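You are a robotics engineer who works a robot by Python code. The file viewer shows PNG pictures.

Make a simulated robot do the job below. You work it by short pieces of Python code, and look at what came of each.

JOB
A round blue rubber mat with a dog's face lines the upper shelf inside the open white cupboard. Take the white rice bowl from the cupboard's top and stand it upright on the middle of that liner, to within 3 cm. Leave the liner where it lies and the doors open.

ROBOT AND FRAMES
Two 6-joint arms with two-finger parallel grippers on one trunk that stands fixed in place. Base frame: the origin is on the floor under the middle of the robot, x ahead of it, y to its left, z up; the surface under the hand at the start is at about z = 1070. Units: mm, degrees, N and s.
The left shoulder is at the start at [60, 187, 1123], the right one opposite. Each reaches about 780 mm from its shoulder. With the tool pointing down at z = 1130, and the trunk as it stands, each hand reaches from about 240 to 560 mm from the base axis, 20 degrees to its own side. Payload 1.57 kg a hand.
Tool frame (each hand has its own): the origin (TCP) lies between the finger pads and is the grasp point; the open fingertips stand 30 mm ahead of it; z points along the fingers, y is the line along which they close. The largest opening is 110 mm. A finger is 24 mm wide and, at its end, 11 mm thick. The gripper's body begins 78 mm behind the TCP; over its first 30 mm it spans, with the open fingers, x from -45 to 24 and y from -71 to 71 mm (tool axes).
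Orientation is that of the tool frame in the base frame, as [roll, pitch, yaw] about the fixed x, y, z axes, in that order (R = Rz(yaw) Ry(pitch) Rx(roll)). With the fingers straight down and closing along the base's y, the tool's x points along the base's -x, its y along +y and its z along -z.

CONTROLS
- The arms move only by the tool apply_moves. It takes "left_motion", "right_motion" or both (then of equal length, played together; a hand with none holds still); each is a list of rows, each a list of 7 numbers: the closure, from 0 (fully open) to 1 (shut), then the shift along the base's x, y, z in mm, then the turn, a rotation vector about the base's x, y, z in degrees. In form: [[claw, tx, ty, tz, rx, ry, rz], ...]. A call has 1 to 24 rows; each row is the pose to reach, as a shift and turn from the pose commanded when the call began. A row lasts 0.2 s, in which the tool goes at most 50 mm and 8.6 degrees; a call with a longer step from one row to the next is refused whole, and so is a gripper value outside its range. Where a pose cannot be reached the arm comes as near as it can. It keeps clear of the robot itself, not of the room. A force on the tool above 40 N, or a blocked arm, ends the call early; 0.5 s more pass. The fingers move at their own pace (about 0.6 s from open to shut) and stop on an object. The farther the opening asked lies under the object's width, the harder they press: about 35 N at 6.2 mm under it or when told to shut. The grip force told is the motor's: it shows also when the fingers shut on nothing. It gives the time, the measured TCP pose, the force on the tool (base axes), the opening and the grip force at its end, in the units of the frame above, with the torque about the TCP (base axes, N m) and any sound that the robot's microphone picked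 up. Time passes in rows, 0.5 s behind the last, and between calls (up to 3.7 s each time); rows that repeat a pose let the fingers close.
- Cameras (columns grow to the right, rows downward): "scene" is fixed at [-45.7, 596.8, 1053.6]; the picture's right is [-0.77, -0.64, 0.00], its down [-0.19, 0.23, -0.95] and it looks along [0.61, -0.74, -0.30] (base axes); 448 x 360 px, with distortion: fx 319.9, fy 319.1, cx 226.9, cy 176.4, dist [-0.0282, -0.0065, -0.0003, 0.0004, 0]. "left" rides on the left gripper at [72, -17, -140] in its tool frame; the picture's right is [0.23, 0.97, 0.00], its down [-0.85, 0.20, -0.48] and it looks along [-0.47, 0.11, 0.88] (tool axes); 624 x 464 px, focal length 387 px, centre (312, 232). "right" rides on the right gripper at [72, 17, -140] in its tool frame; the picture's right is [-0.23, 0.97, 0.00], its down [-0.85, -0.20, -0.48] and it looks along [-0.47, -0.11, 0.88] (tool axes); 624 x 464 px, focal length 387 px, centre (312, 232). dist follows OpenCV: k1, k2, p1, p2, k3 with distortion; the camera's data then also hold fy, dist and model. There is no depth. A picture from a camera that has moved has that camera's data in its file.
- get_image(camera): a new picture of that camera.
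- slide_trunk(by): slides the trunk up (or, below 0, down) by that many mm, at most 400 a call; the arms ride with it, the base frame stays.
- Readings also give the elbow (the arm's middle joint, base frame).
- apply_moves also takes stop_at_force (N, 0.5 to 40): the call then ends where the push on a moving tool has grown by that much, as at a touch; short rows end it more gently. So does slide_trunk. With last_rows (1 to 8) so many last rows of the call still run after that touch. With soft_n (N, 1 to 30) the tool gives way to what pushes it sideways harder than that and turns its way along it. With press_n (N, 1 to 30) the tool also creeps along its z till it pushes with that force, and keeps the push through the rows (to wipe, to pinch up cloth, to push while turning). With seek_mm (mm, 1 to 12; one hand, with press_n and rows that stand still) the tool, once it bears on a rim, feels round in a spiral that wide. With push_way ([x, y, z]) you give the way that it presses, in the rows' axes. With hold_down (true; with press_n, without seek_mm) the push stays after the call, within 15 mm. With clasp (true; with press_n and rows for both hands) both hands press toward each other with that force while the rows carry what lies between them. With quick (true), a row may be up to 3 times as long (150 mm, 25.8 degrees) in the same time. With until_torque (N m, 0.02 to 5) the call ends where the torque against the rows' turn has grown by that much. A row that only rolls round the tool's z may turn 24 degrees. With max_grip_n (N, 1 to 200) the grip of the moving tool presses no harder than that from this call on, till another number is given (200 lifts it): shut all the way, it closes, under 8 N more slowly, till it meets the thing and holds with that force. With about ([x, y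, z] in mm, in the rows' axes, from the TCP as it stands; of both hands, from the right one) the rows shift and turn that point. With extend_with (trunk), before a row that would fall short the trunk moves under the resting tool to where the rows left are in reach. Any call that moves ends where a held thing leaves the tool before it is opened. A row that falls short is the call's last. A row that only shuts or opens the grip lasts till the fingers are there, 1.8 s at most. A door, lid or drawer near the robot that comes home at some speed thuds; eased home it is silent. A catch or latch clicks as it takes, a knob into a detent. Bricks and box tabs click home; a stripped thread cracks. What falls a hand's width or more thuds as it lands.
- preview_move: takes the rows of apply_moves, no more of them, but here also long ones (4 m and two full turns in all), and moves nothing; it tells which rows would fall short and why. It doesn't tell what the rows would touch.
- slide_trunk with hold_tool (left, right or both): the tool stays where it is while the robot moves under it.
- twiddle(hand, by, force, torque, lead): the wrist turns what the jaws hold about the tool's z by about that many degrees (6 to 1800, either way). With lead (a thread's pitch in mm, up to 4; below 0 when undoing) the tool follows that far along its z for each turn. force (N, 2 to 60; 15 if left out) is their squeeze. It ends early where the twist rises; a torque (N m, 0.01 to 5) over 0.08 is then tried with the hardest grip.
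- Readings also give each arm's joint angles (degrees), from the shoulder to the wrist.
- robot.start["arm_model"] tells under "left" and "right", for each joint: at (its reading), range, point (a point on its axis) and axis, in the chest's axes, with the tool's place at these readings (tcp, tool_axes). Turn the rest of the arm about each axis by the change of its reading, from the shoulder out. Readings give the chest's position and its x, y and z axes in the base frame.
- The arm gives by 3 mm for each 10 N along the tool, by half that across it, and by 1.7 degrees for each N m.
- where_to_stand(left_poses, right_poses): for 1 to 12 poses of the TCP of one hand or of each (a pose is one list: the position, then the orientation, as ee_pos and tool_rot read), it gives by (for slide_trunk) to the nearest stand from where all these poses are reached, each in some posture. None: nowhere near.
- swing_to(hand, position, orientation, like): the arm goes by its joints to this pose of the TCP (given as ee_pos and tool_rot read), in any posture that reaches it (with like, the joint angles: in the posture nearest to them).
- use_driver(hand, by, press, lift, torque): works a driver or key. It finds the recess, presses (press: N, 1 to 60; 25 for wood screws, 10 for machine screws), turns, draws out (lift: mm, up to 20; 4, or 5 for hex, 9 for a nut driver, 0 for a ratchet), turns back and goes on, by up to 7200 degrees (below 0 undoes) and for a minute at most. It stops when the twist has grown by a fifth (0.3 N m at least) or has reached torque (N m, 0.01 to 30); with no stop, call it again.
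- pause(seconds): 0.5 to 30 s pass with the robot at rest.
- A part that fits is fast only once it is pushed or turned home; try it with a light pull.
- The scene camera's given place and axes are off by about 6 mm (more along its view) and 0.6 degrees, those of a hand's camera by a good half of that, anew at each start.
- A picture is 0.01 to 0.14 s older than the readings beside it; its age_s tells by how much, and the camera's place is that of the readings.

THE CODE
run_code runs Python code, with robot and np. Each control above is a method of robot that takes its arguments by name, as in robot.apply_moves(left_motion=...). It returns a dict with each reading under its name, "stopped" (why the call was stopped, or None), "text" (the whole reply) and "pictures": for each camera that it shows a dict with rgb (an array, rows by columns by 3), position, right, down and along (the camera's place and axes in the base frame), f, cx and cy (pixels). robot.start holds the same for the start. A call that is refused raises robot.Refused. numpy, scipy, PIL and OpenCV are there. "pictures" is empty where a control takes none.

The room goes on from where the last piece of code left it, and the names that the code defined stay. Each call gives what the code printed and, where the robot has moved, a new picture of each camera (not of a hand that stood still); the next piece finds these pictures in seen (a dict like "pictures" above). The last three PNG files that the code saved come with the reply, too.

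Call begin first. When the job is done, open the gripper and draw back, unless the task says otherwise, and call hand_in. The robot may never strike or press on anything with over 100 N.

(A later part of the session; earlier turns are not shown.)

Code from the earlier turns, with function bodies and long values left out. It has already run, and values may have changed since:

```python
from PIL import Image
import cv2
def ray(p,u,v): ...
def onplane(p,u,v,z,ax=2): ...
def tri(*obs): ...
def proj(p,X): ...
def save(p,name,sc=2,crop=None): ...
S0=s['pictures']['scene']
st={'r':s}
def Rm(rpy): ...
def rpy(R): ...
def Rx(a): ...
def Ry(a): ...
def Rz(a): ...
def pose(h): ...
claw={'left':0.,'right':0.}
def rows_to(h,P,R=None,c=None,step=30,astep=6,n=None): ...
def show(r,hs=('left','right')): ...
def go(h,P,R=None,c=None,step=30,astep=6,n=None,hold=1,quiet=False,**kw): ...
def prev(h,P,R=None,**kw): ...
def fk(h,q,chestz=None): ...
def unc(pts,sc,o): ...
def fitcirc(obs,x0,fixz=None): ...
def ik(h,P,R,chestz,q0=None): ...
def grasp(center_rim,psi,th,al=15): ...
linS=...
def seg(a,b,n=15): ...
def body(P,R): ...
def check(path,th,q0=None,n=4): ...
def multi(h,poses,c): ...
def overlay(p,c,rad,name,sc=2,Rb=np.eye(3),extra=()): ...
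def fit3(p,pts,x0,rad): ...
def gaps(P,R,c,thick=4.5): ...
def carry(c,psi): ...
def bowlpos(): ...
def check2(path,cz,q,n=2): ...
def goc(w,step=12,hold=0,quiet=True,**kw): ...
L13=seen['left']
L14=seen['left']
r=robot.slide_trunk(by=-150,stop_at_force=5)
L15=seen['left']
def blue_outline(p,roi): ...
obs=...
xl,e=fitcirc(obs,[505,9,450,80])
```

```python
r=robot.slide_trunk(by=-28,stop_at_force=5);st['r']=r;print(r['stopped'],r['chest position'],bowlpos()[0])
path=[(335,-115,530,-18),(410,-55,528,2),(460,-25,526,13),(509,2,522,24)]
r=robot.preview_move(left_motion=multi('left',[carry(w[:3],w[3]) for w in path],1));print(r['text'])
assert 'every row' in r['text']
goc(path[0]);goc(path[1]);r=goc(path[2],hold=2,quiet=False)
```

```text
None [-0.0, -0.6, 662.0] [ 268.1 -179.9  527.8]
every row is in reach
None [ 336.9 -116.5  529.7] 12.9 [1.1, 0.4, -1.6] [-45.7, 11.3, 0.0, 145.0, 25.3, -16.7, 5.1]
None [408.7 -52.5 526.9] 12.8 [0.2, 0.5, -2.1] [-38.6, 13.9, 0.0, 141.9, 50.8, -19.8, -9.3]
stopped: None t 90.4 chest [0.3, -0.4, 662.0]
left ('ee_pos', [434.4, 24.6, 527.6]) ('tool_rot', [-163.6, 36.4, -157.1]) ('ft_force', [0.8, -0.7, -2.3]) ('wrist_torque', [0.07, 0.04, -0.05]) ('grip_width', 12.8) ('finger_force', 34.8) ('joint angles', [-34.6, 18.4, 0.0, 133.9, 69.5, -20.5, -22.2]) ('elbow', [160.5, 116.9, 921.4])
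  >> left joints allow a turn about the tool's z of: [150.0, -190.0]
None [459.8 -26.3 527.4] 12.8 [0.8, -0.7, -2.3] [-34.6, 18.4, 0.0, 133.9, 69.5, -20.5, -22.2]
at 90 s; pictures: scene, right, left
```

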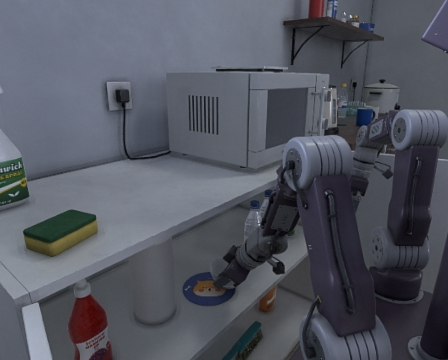

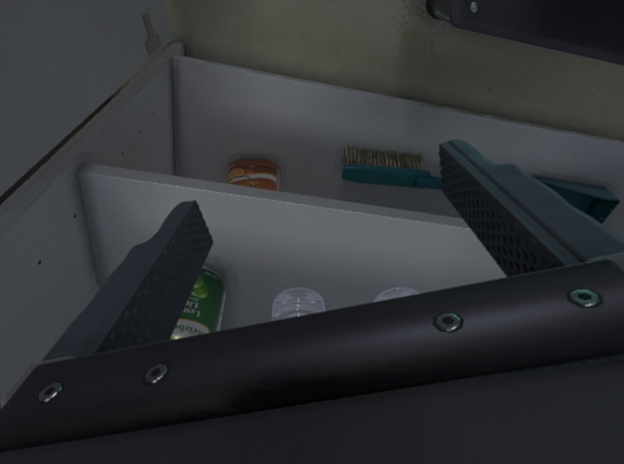

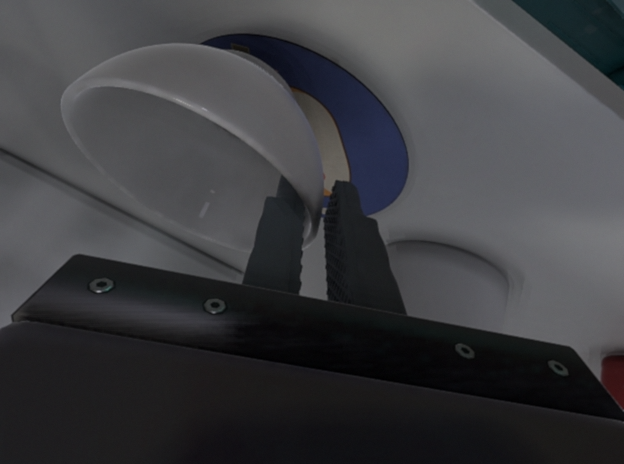

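```python
L16=seen['left']
o16=(L16,unc([(205,42),(240,34),(280,39),(330,60),(375,95),(400,130),(409,165),(401,192),(380,211)],1,(0.5,0.5)))
print(fitcirc([o16],[510,3,449,79],449))
print(fitcirc(obs+[o16],[510,3,449,79]))
r=goc((509,2,522,24),step=6,hold=3,quiet=False,stop_at_force=4)
L17=robot.get_image(camera='left')['pictures']['left']
b,n=bowlpos()
overlay(L17,[510,3,449],79,'a.png',2,extra=[(b,56.5,(0,255,0)),(b-58*n,25,(255,255,0))])
save(robot.get_image(camera='scene')['pictures']['scene'],'b.png',5,(130,130,370,340))
```

```text
(array([512.2,   7. , 446.4,  79.6]), np.float64(0.3675877430876037))
(array([512. ,   5.7, 448.9,  79.7]), np.float64(0.7228040119052831))
stopped: None t 93.0 chest [0.4, -0.5, 662.0]
left ('ee_pos', [475.2, 47.4, 521.1]) ('tool_rot', [-163.6, 36.3, -145.9]) ('ft_force', [-0.1, -1.0, -2.2]) ('wrist_torque', [0.06, 0.05, -0.02]) ('grip_width', 12.8) ('finger_force', 35.1) ('joint angles', [-31.2, 24.4, 0.0, 124.6, 86.0, -23.4, -32.8]) ('elbow', [187.2, 110.2, 909.7])
  >> left joints allow a turn about the tool's z of: [140.0, -200.0]
None [509.9   2.4 520.9] 12.8 [-0.1, -1.0, -2.2] [-31.2, 24.4, 0.0, 124.6, 86.0, -23.4, -32.8]
at 93 s; pictures: scene, left, a.png, b.png
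```

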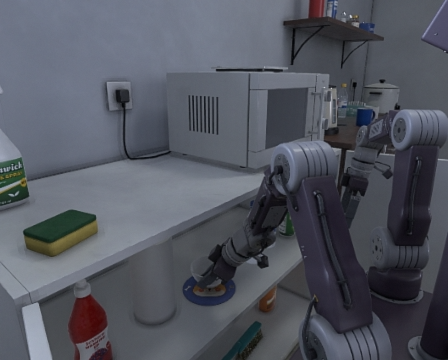

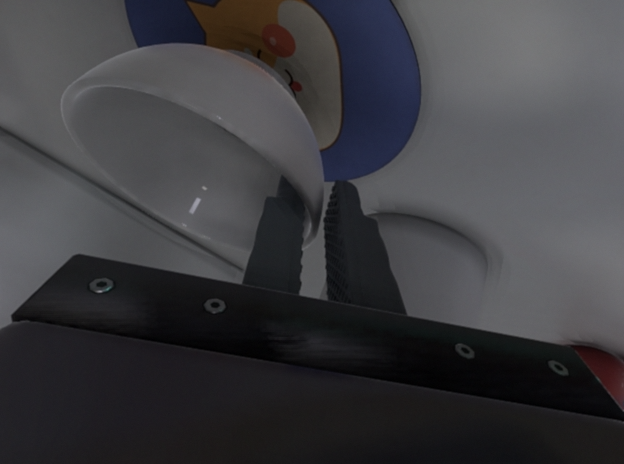

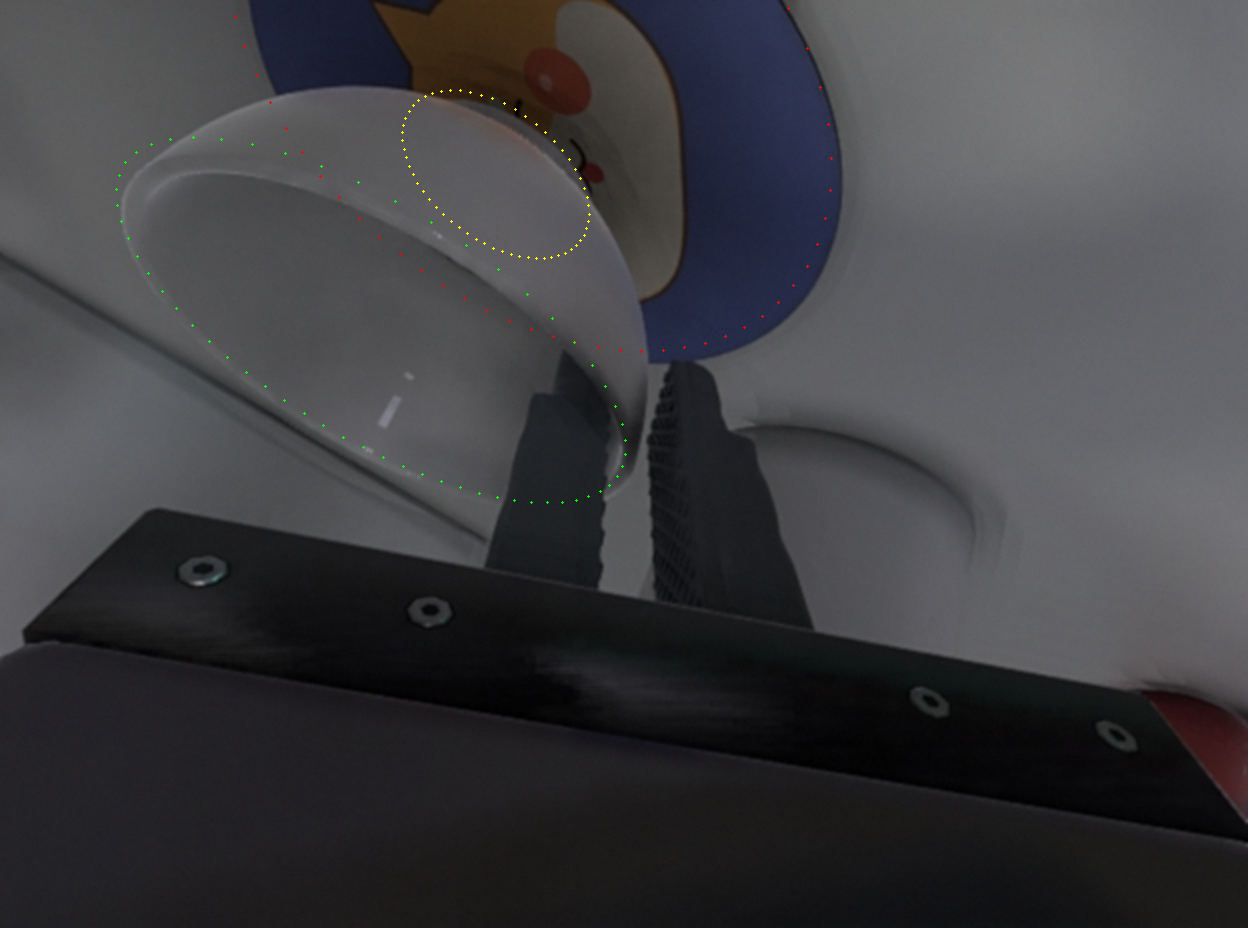

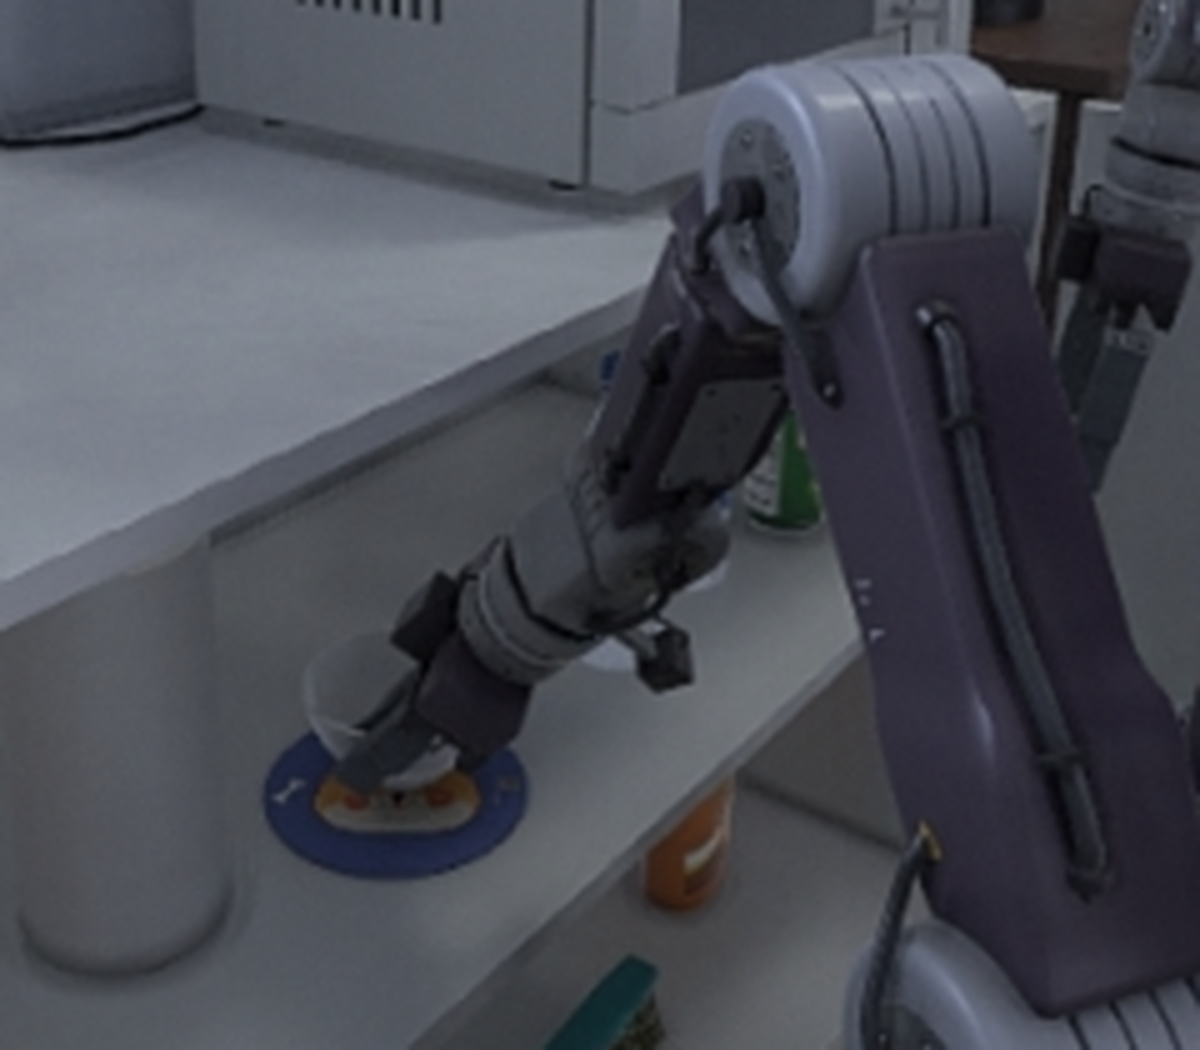

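```python
rows=[[1,0,1.0*min(1,(i+1)/4),-1.0*(i+1),0,0,0] for i in range(22)]
r=robot.apply_moves(left_motion=rows,stop_at_force=2.5);st['r']=r;show(r,('left',));print(bowlpos())
r=robot.pause(seconds=1);st['r']=r;print(r['left_mean force'],r['left_wrist_torque'],r['left_grip_width'],bowlpos()[0])
```

```text
stopped: stopped in row 19 (left hand): the force on the tool changed by as much as was asked; the commanded pose now lies on the row's line, as far along as the tool got t 97.4 chest [0.3, -0.4, 662.0]
left ('ee_pos', [476.0, 48.8, 505.7]) ('tool_rot', [-163.4, 36.3, -146.0]) ('ft_force', [-0.9, 0.5, 0.1]) ('wrist_torque', [0.03, 0.03, -0.01]) ('grip_width', 12.8) ('finger_force', 35.1) ('joint angles', [-31.1, 27.1, 0.0, 125.3, 78.2, -23.8, -24.5]) ('elbow', [197.7, 107.5, 899.9])
  >> left joints allow a turn about the tool's z of: [150.0, -200.0]
  >> stopped in row 19 (left hand): the force on the tool changed by as much as was asked; the commanded pose now lies on the row's line, as far along as the tool got
(array([510.6,   3.7, 505.7]), array([-0.,  0.,  1.]))
[-0.09, 0.57, -0.66] [0.12, 0.03, 0.0] 12.8 [510.4   3.5 505.8]
at 98 s; pictures: scene, left
```

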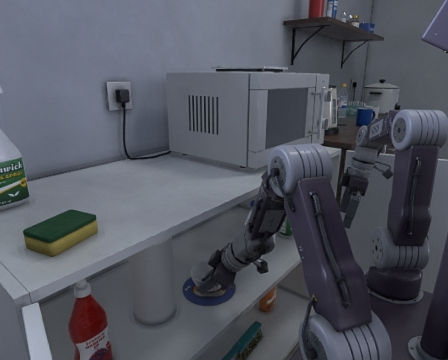

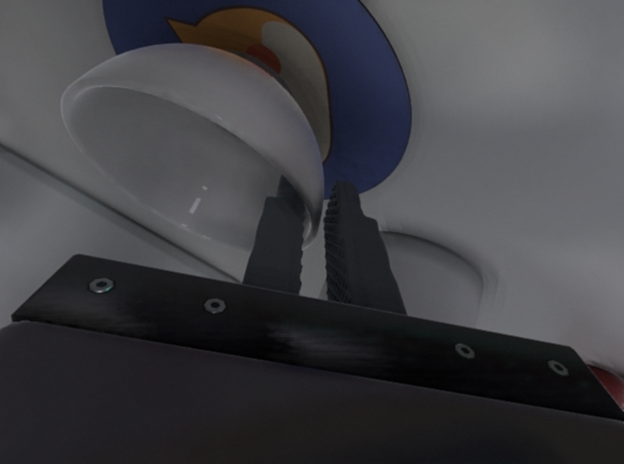

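```python
rows=[[c,0,0,-0.5,0,0,0] for c in (1,0.88,0.84,0.8,0.75,0.7,0.68,0.68,0.68)]
r=robot.apply_moves(left_motion=rows);st['r']=r;claw['left']=.68;show(r,('left',));print(r.get('left_mean force'))
```

```text
stopped: None t 101.1 chest [0.3, -0.5, 662.0]
left ('ee_pos', [475.0, 47.2, 505.7]) ('tool_rot', [-163.4, 36.5, -146.1]) ('ft_force', [0.4, -0.7, 1.5]) ('wrist_torque', [-0.03, 0.02, -0.01]) ('grip_width', 35.1) ('finger_force', 0.1) ('joint angles', [-31.2, 27.2, 0.0, 125.5, 77.2, -24.0, -23.4]) ('elbow', [196.1, 102.8, 901.2])
  >> left joints allow a turn about the tool's z of: [150.0, -200.0]
[0.12, -0.11, -0.06]
at 101 s; pictures: scene, left
```

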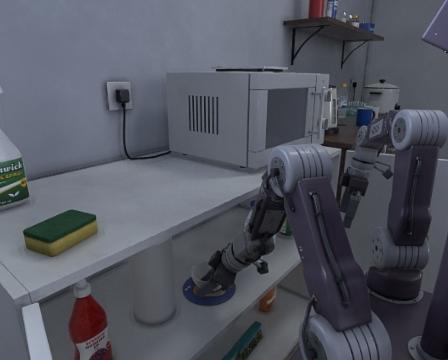

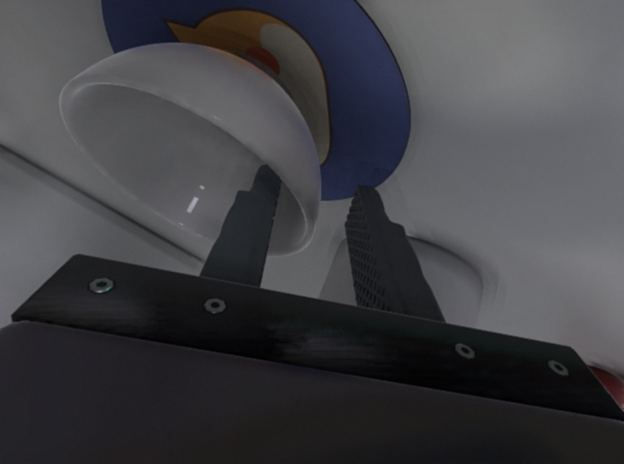

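```python
p,R=pose('left');q=st['r']['left_joint angles']
for d in (20,40,65):
    q,e,pts=ik('left',p-d*R[:,2],R,662,q)
    L=np.vstack([seg(pts[i],pts[i+1]) for i in(1,2,3,4,5)])
    dt=np.hypot(np.maximum(357-L[:,0],0),np.maximum(np.abs(L[:,2]-788)-10,0)).min()
    print(q,e,pts[5],dt);assert dt>55 and e<1
r=go('left',p-65*R[:,2],R,step=6,hold=2,stop_at_force=4)
```

```text
[-32.7  23.7   0.  127.   83.4 -24.3 -28.7] 1.4709984389523032e-12 [308.6  26.  708.3] 73.72760878145162
[-34.4  19.7   0.  128.7  89.8 -25.  -34.2] 2.54907009058865e-12 [296.   24.3 723.7] 79.048507330051
[-36.6  14.8   0.  130.4  98.1 -26.5 -41.4] 3.924448299527865e-13 [280.2  22.3 742.9] 81.63944890916689
stopped: None t 104.3 chest [0.2, -0.4, 662.0]
left ('ee_pos', [435.4, 43.5, 555.5]) ('tool_rot', [-163.4, 36.5, -146.1]) ('ft_force', [-0.5, -0.4, 0.5]) ('wrist_torque', [0.02, -0.01, -0.01]) ('grip_width', 35.1) ('finger_force', 0.1) ('joint angles', [-36.6, 14.4, 0.0, 130.9, 97.9, -26.4, -41.2]) ('elbow', [144.3, 125.6, 930.7])
  >> left joints allow a turn about the tool's z of: [130.0, -210.0]
at 104 s; pictures: scene, left
```

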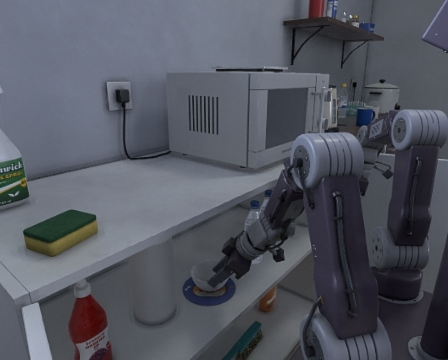

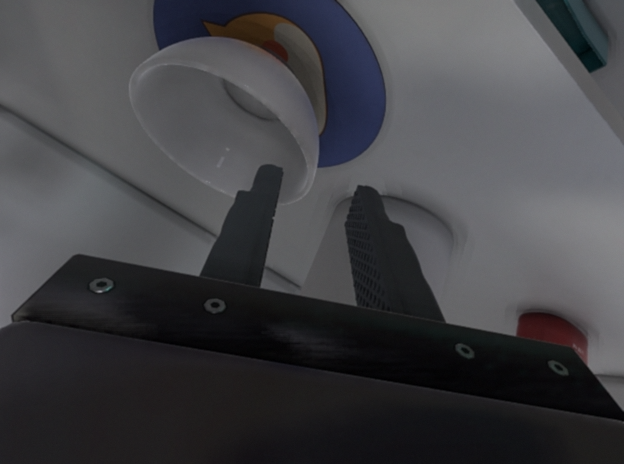

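```python
L18=seen['left']
path=[(470,-2,556,24),(410,-55,553,4),(335,-120,548,-18),(272,-180,545,-31)]
check2(path,662,st['r']['left_joint angles'],1)
r=robot.preview_move(left_motion=multi('left',[carry(w[:3],w[3]) for w in path[1:]],0.68));print(r['text'])
assert 'every row' in r['text']
for w in path[1:]:
    r=go('left',*carry(w[:3],w[3]),step=14,astep=2.5,hold=0,quiet=True);assert r['stopped'] is None
    if w is path[1]: L19=robot.get_image(camera='left')['pictures']['left']
r=robot.apply_moves(left_motion=[[0,0,0,0,0,0,0]]*3);st['r']=r;claw['left']=0;show(r,('left',))
```

```text
[410. -55. 553.   4.] q [-40.    9.8   0.  138.9  75.2 -17.6 -31.6] e0 top 112 roll 141 wr [242.5  32.4 741.2] Bx 385 Bz 582
[ 335. -120.  548.  -18.] q [-46.6   8.3   0.  143.   38.  -12.5  -6.9] e0 top 143 roll 187 wr [212.4  23.7 736.2] Bx 357 Bz 577
[ 272. -180.  545.  -31.] q [-57.6  10.6   0.  140.5  32.6 -11.9  -3.3] e0 top 172 roll 254 wr [184.9 -12.4 733.2] Bx 327 Bz 574
every row is in reach
stopped: None t 111.9 chest [-0.1, -0.5, 662.0]
left ('ee_pos', [289.7, -126.6, 545.4]) ('tool_rot', [-163.2, 36.4, 159.2]) ('ft_force', [0.3, -0.4, -0.1]) ('wrist_torque', [-0.02, 0.0, -0.02]) ('grip_width', 110.1) ('finger_force', 0.0) ('joint angles', [-57.6, 10.3, 0.0, 140.8, 30.7, -12.0, -1.1]) ('elbow', [107.2, 113.5, 937.8])
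  >> left joints allow a turn about the tool's z of: [170.0, -170.0]
at 112 s; pictures: scene, left
```

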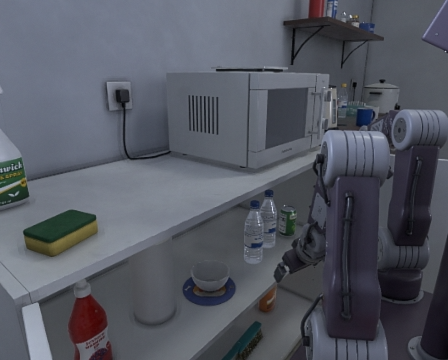

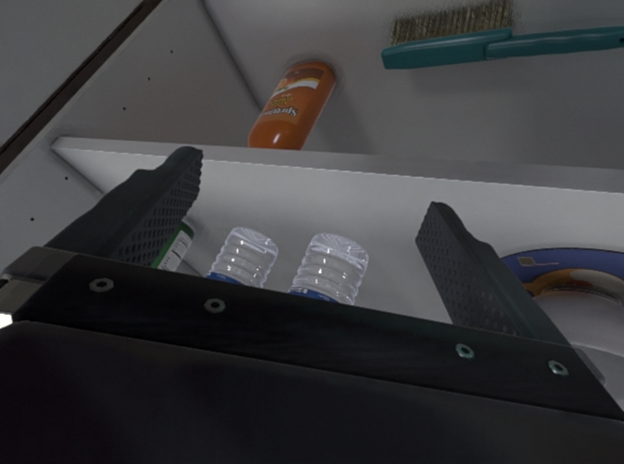

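```python
L20=seen['left'];S20=seen['scene']
save(L18,'a.png',4,(110,0,410,220))
save(L19,'b.png',2)
a=np.hstack([S0['rgb'],S20['rgb']]);Image.fromarray(a).resize((448*4,720),Image.LANCZOS).save('c.png')
```

```text
at 112 s; pictures: a.png, b.png, c.png
```

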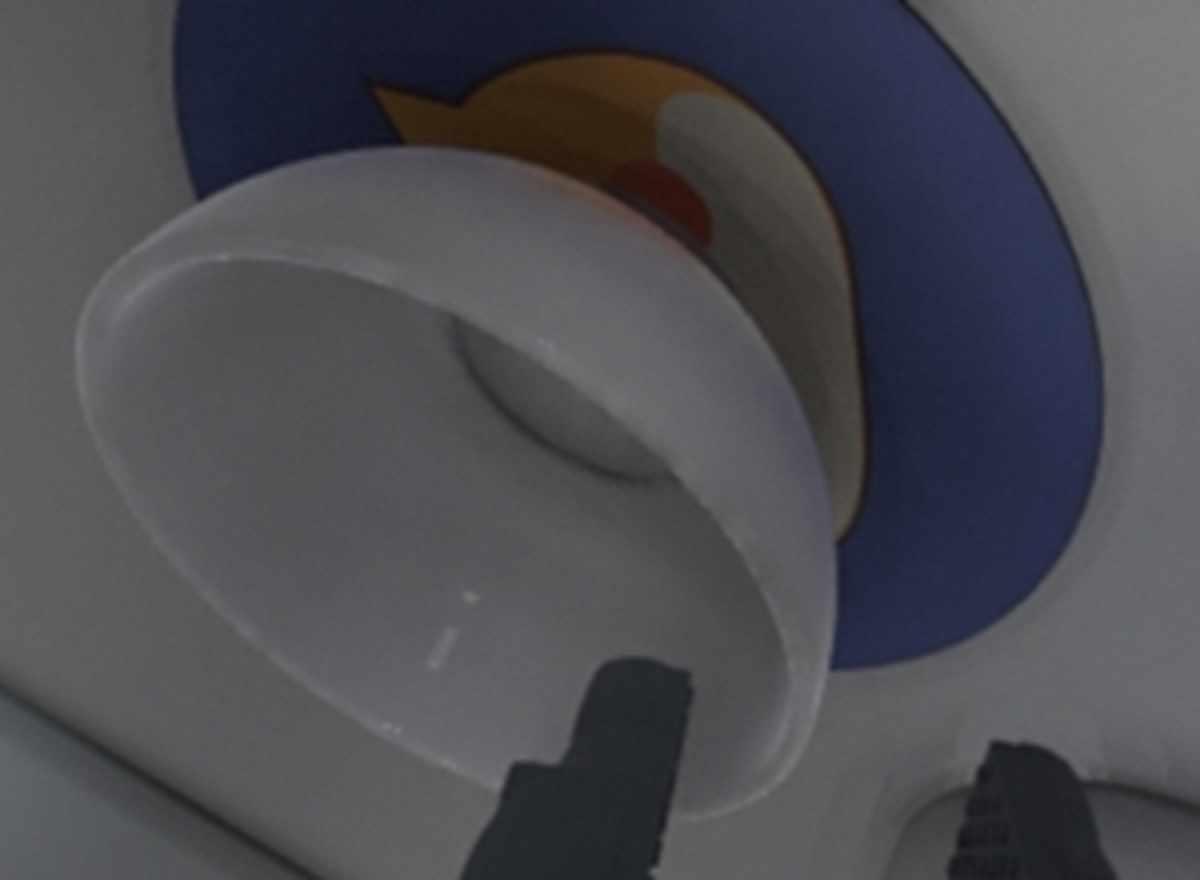

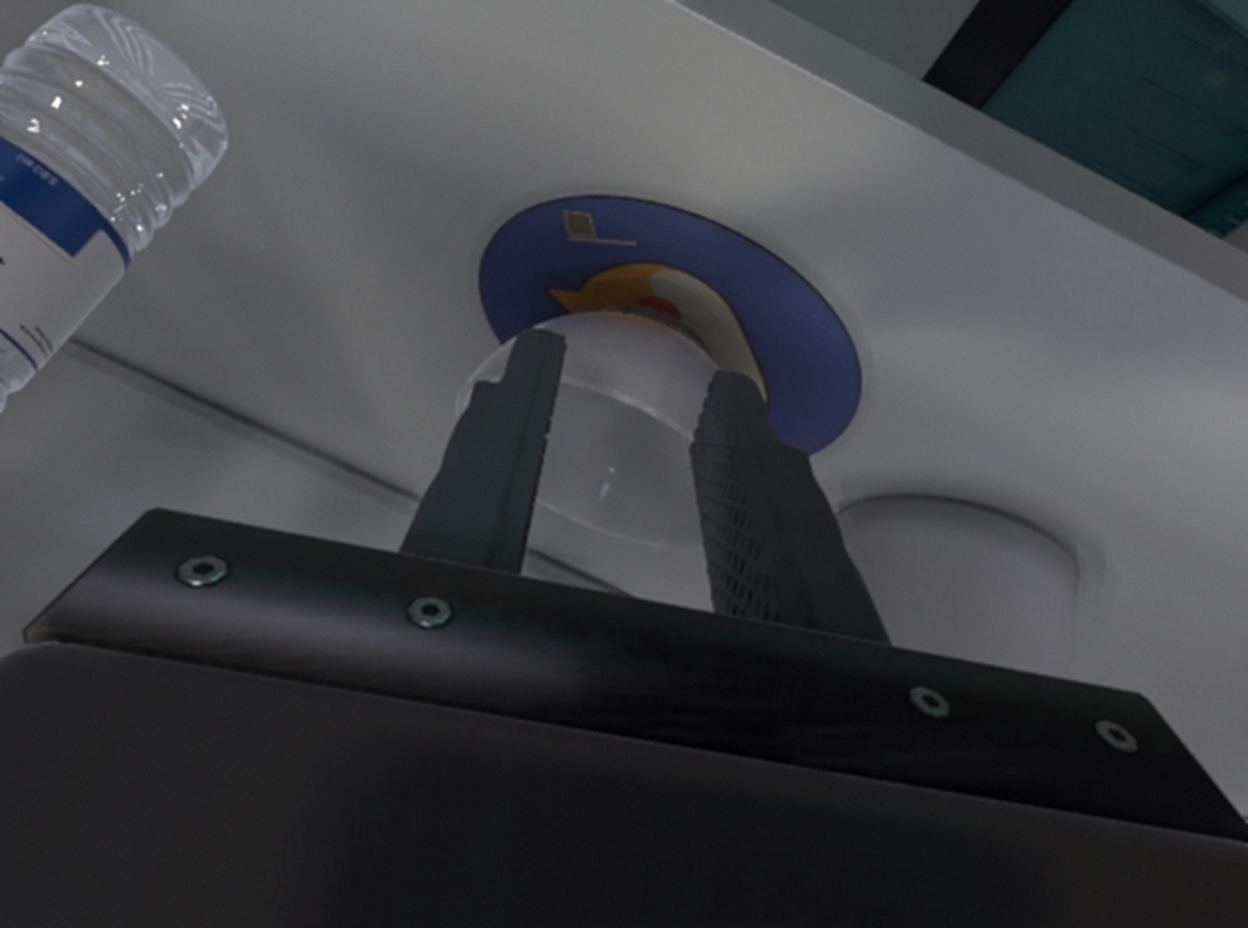

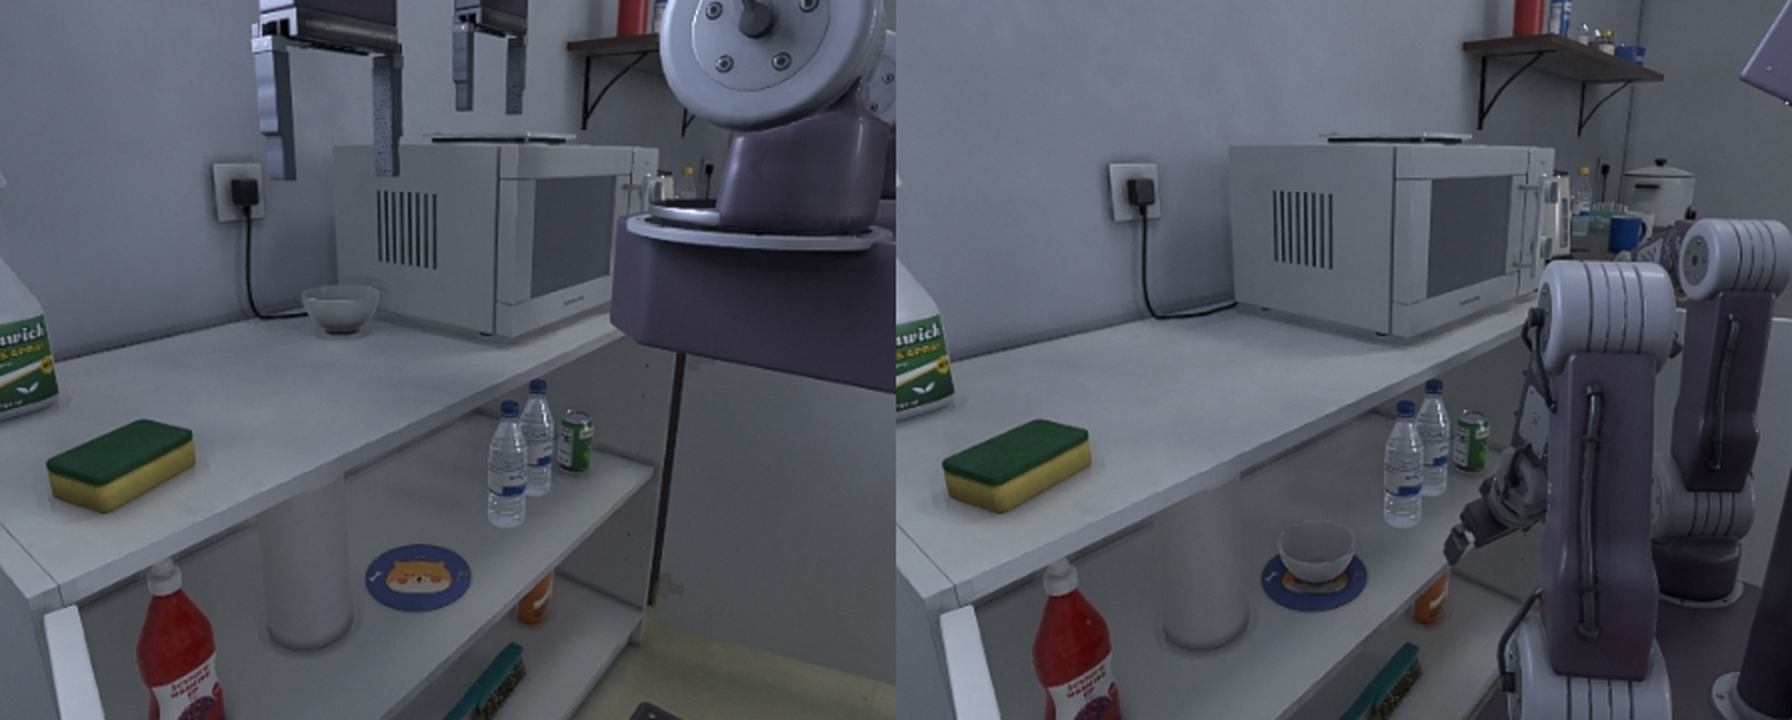

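```python
rim18=unc([(75,360),(95,450),(150,540),(240,635),(340,705),(440,765),(500,790),(700,818),(770,790),(812,720),(800,630),(750,535),(660,435),(560,355),(450,298),(350,258),(240,240),(150,252),(95,295)],4,(110,0))
lin18=unc([(180,5),(174,70),(180,140),(196,195),(905,3),(980,85),(1050,195),(1090,300),(1103,400),(1090,500),(1045,580),(960,642),(850,668)],4,(110,0))
xb,e=fit3(L18,rim18,[510,3,506,0,0],56.5);xm,e2=fitcirc([(L18,lin18)],[510,3,448,79],448)
print('bowl',xb,e,'liner',xm[[0,1,3]],e2,'offset mm',np.hypot(*(xb[:2]-xm[:2])))
r=robot.pause(seconds=2);st['r']=r;show(r)
```

```text
bowl [508.3   4.8 507.   -0.2  -0.2] 0.3064841637035619 liner [511.3   9.1  79.4] 0.23414932270082442 offset mm 5.295762378958182
stopped: None t 113.9 chest [-0.1, -0.5, 662.0]
left ('ee_pos', [289.7, -126.6, 545.4]) ('tool_rot', [-163.2, 36.4, 159.2]) ('ft_force', [0.9, -0.1, -0.3]) ('wrist_torque', [0.0, -0.02, 0.0]) ('grip_width', 110.1) ('finger_force', 0.0) ('joint angles', [-57.6, 10.3, 0.0, 140.8, 30.7, -12.0, -1.1]) ('elbow', [107.2, 113.5, 937.8])
right ('ee_pos', [247.5, -370.5, 648.0]) ('tool_rot', [-179.9, 9.9, -155.1]) ('ft_force', [0.1, -0.1, 0.6]) ('wrist_torque', [0.04, 0.0, -0.02]) ('grip_width', 109.7) ('finger_force', 0.0) ('joint angles', [53.1, -5.8, 0.0, 117.5, 10.5, 66.5, -81.9]) ('elbow', [63.5, -193.9, 950.8])
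at 114 s; pictures: scene
```

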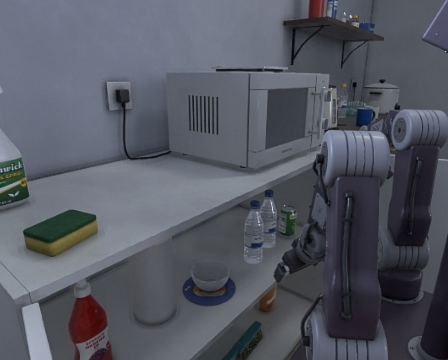

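Request:
hand_in()

```text
Handed in.
```

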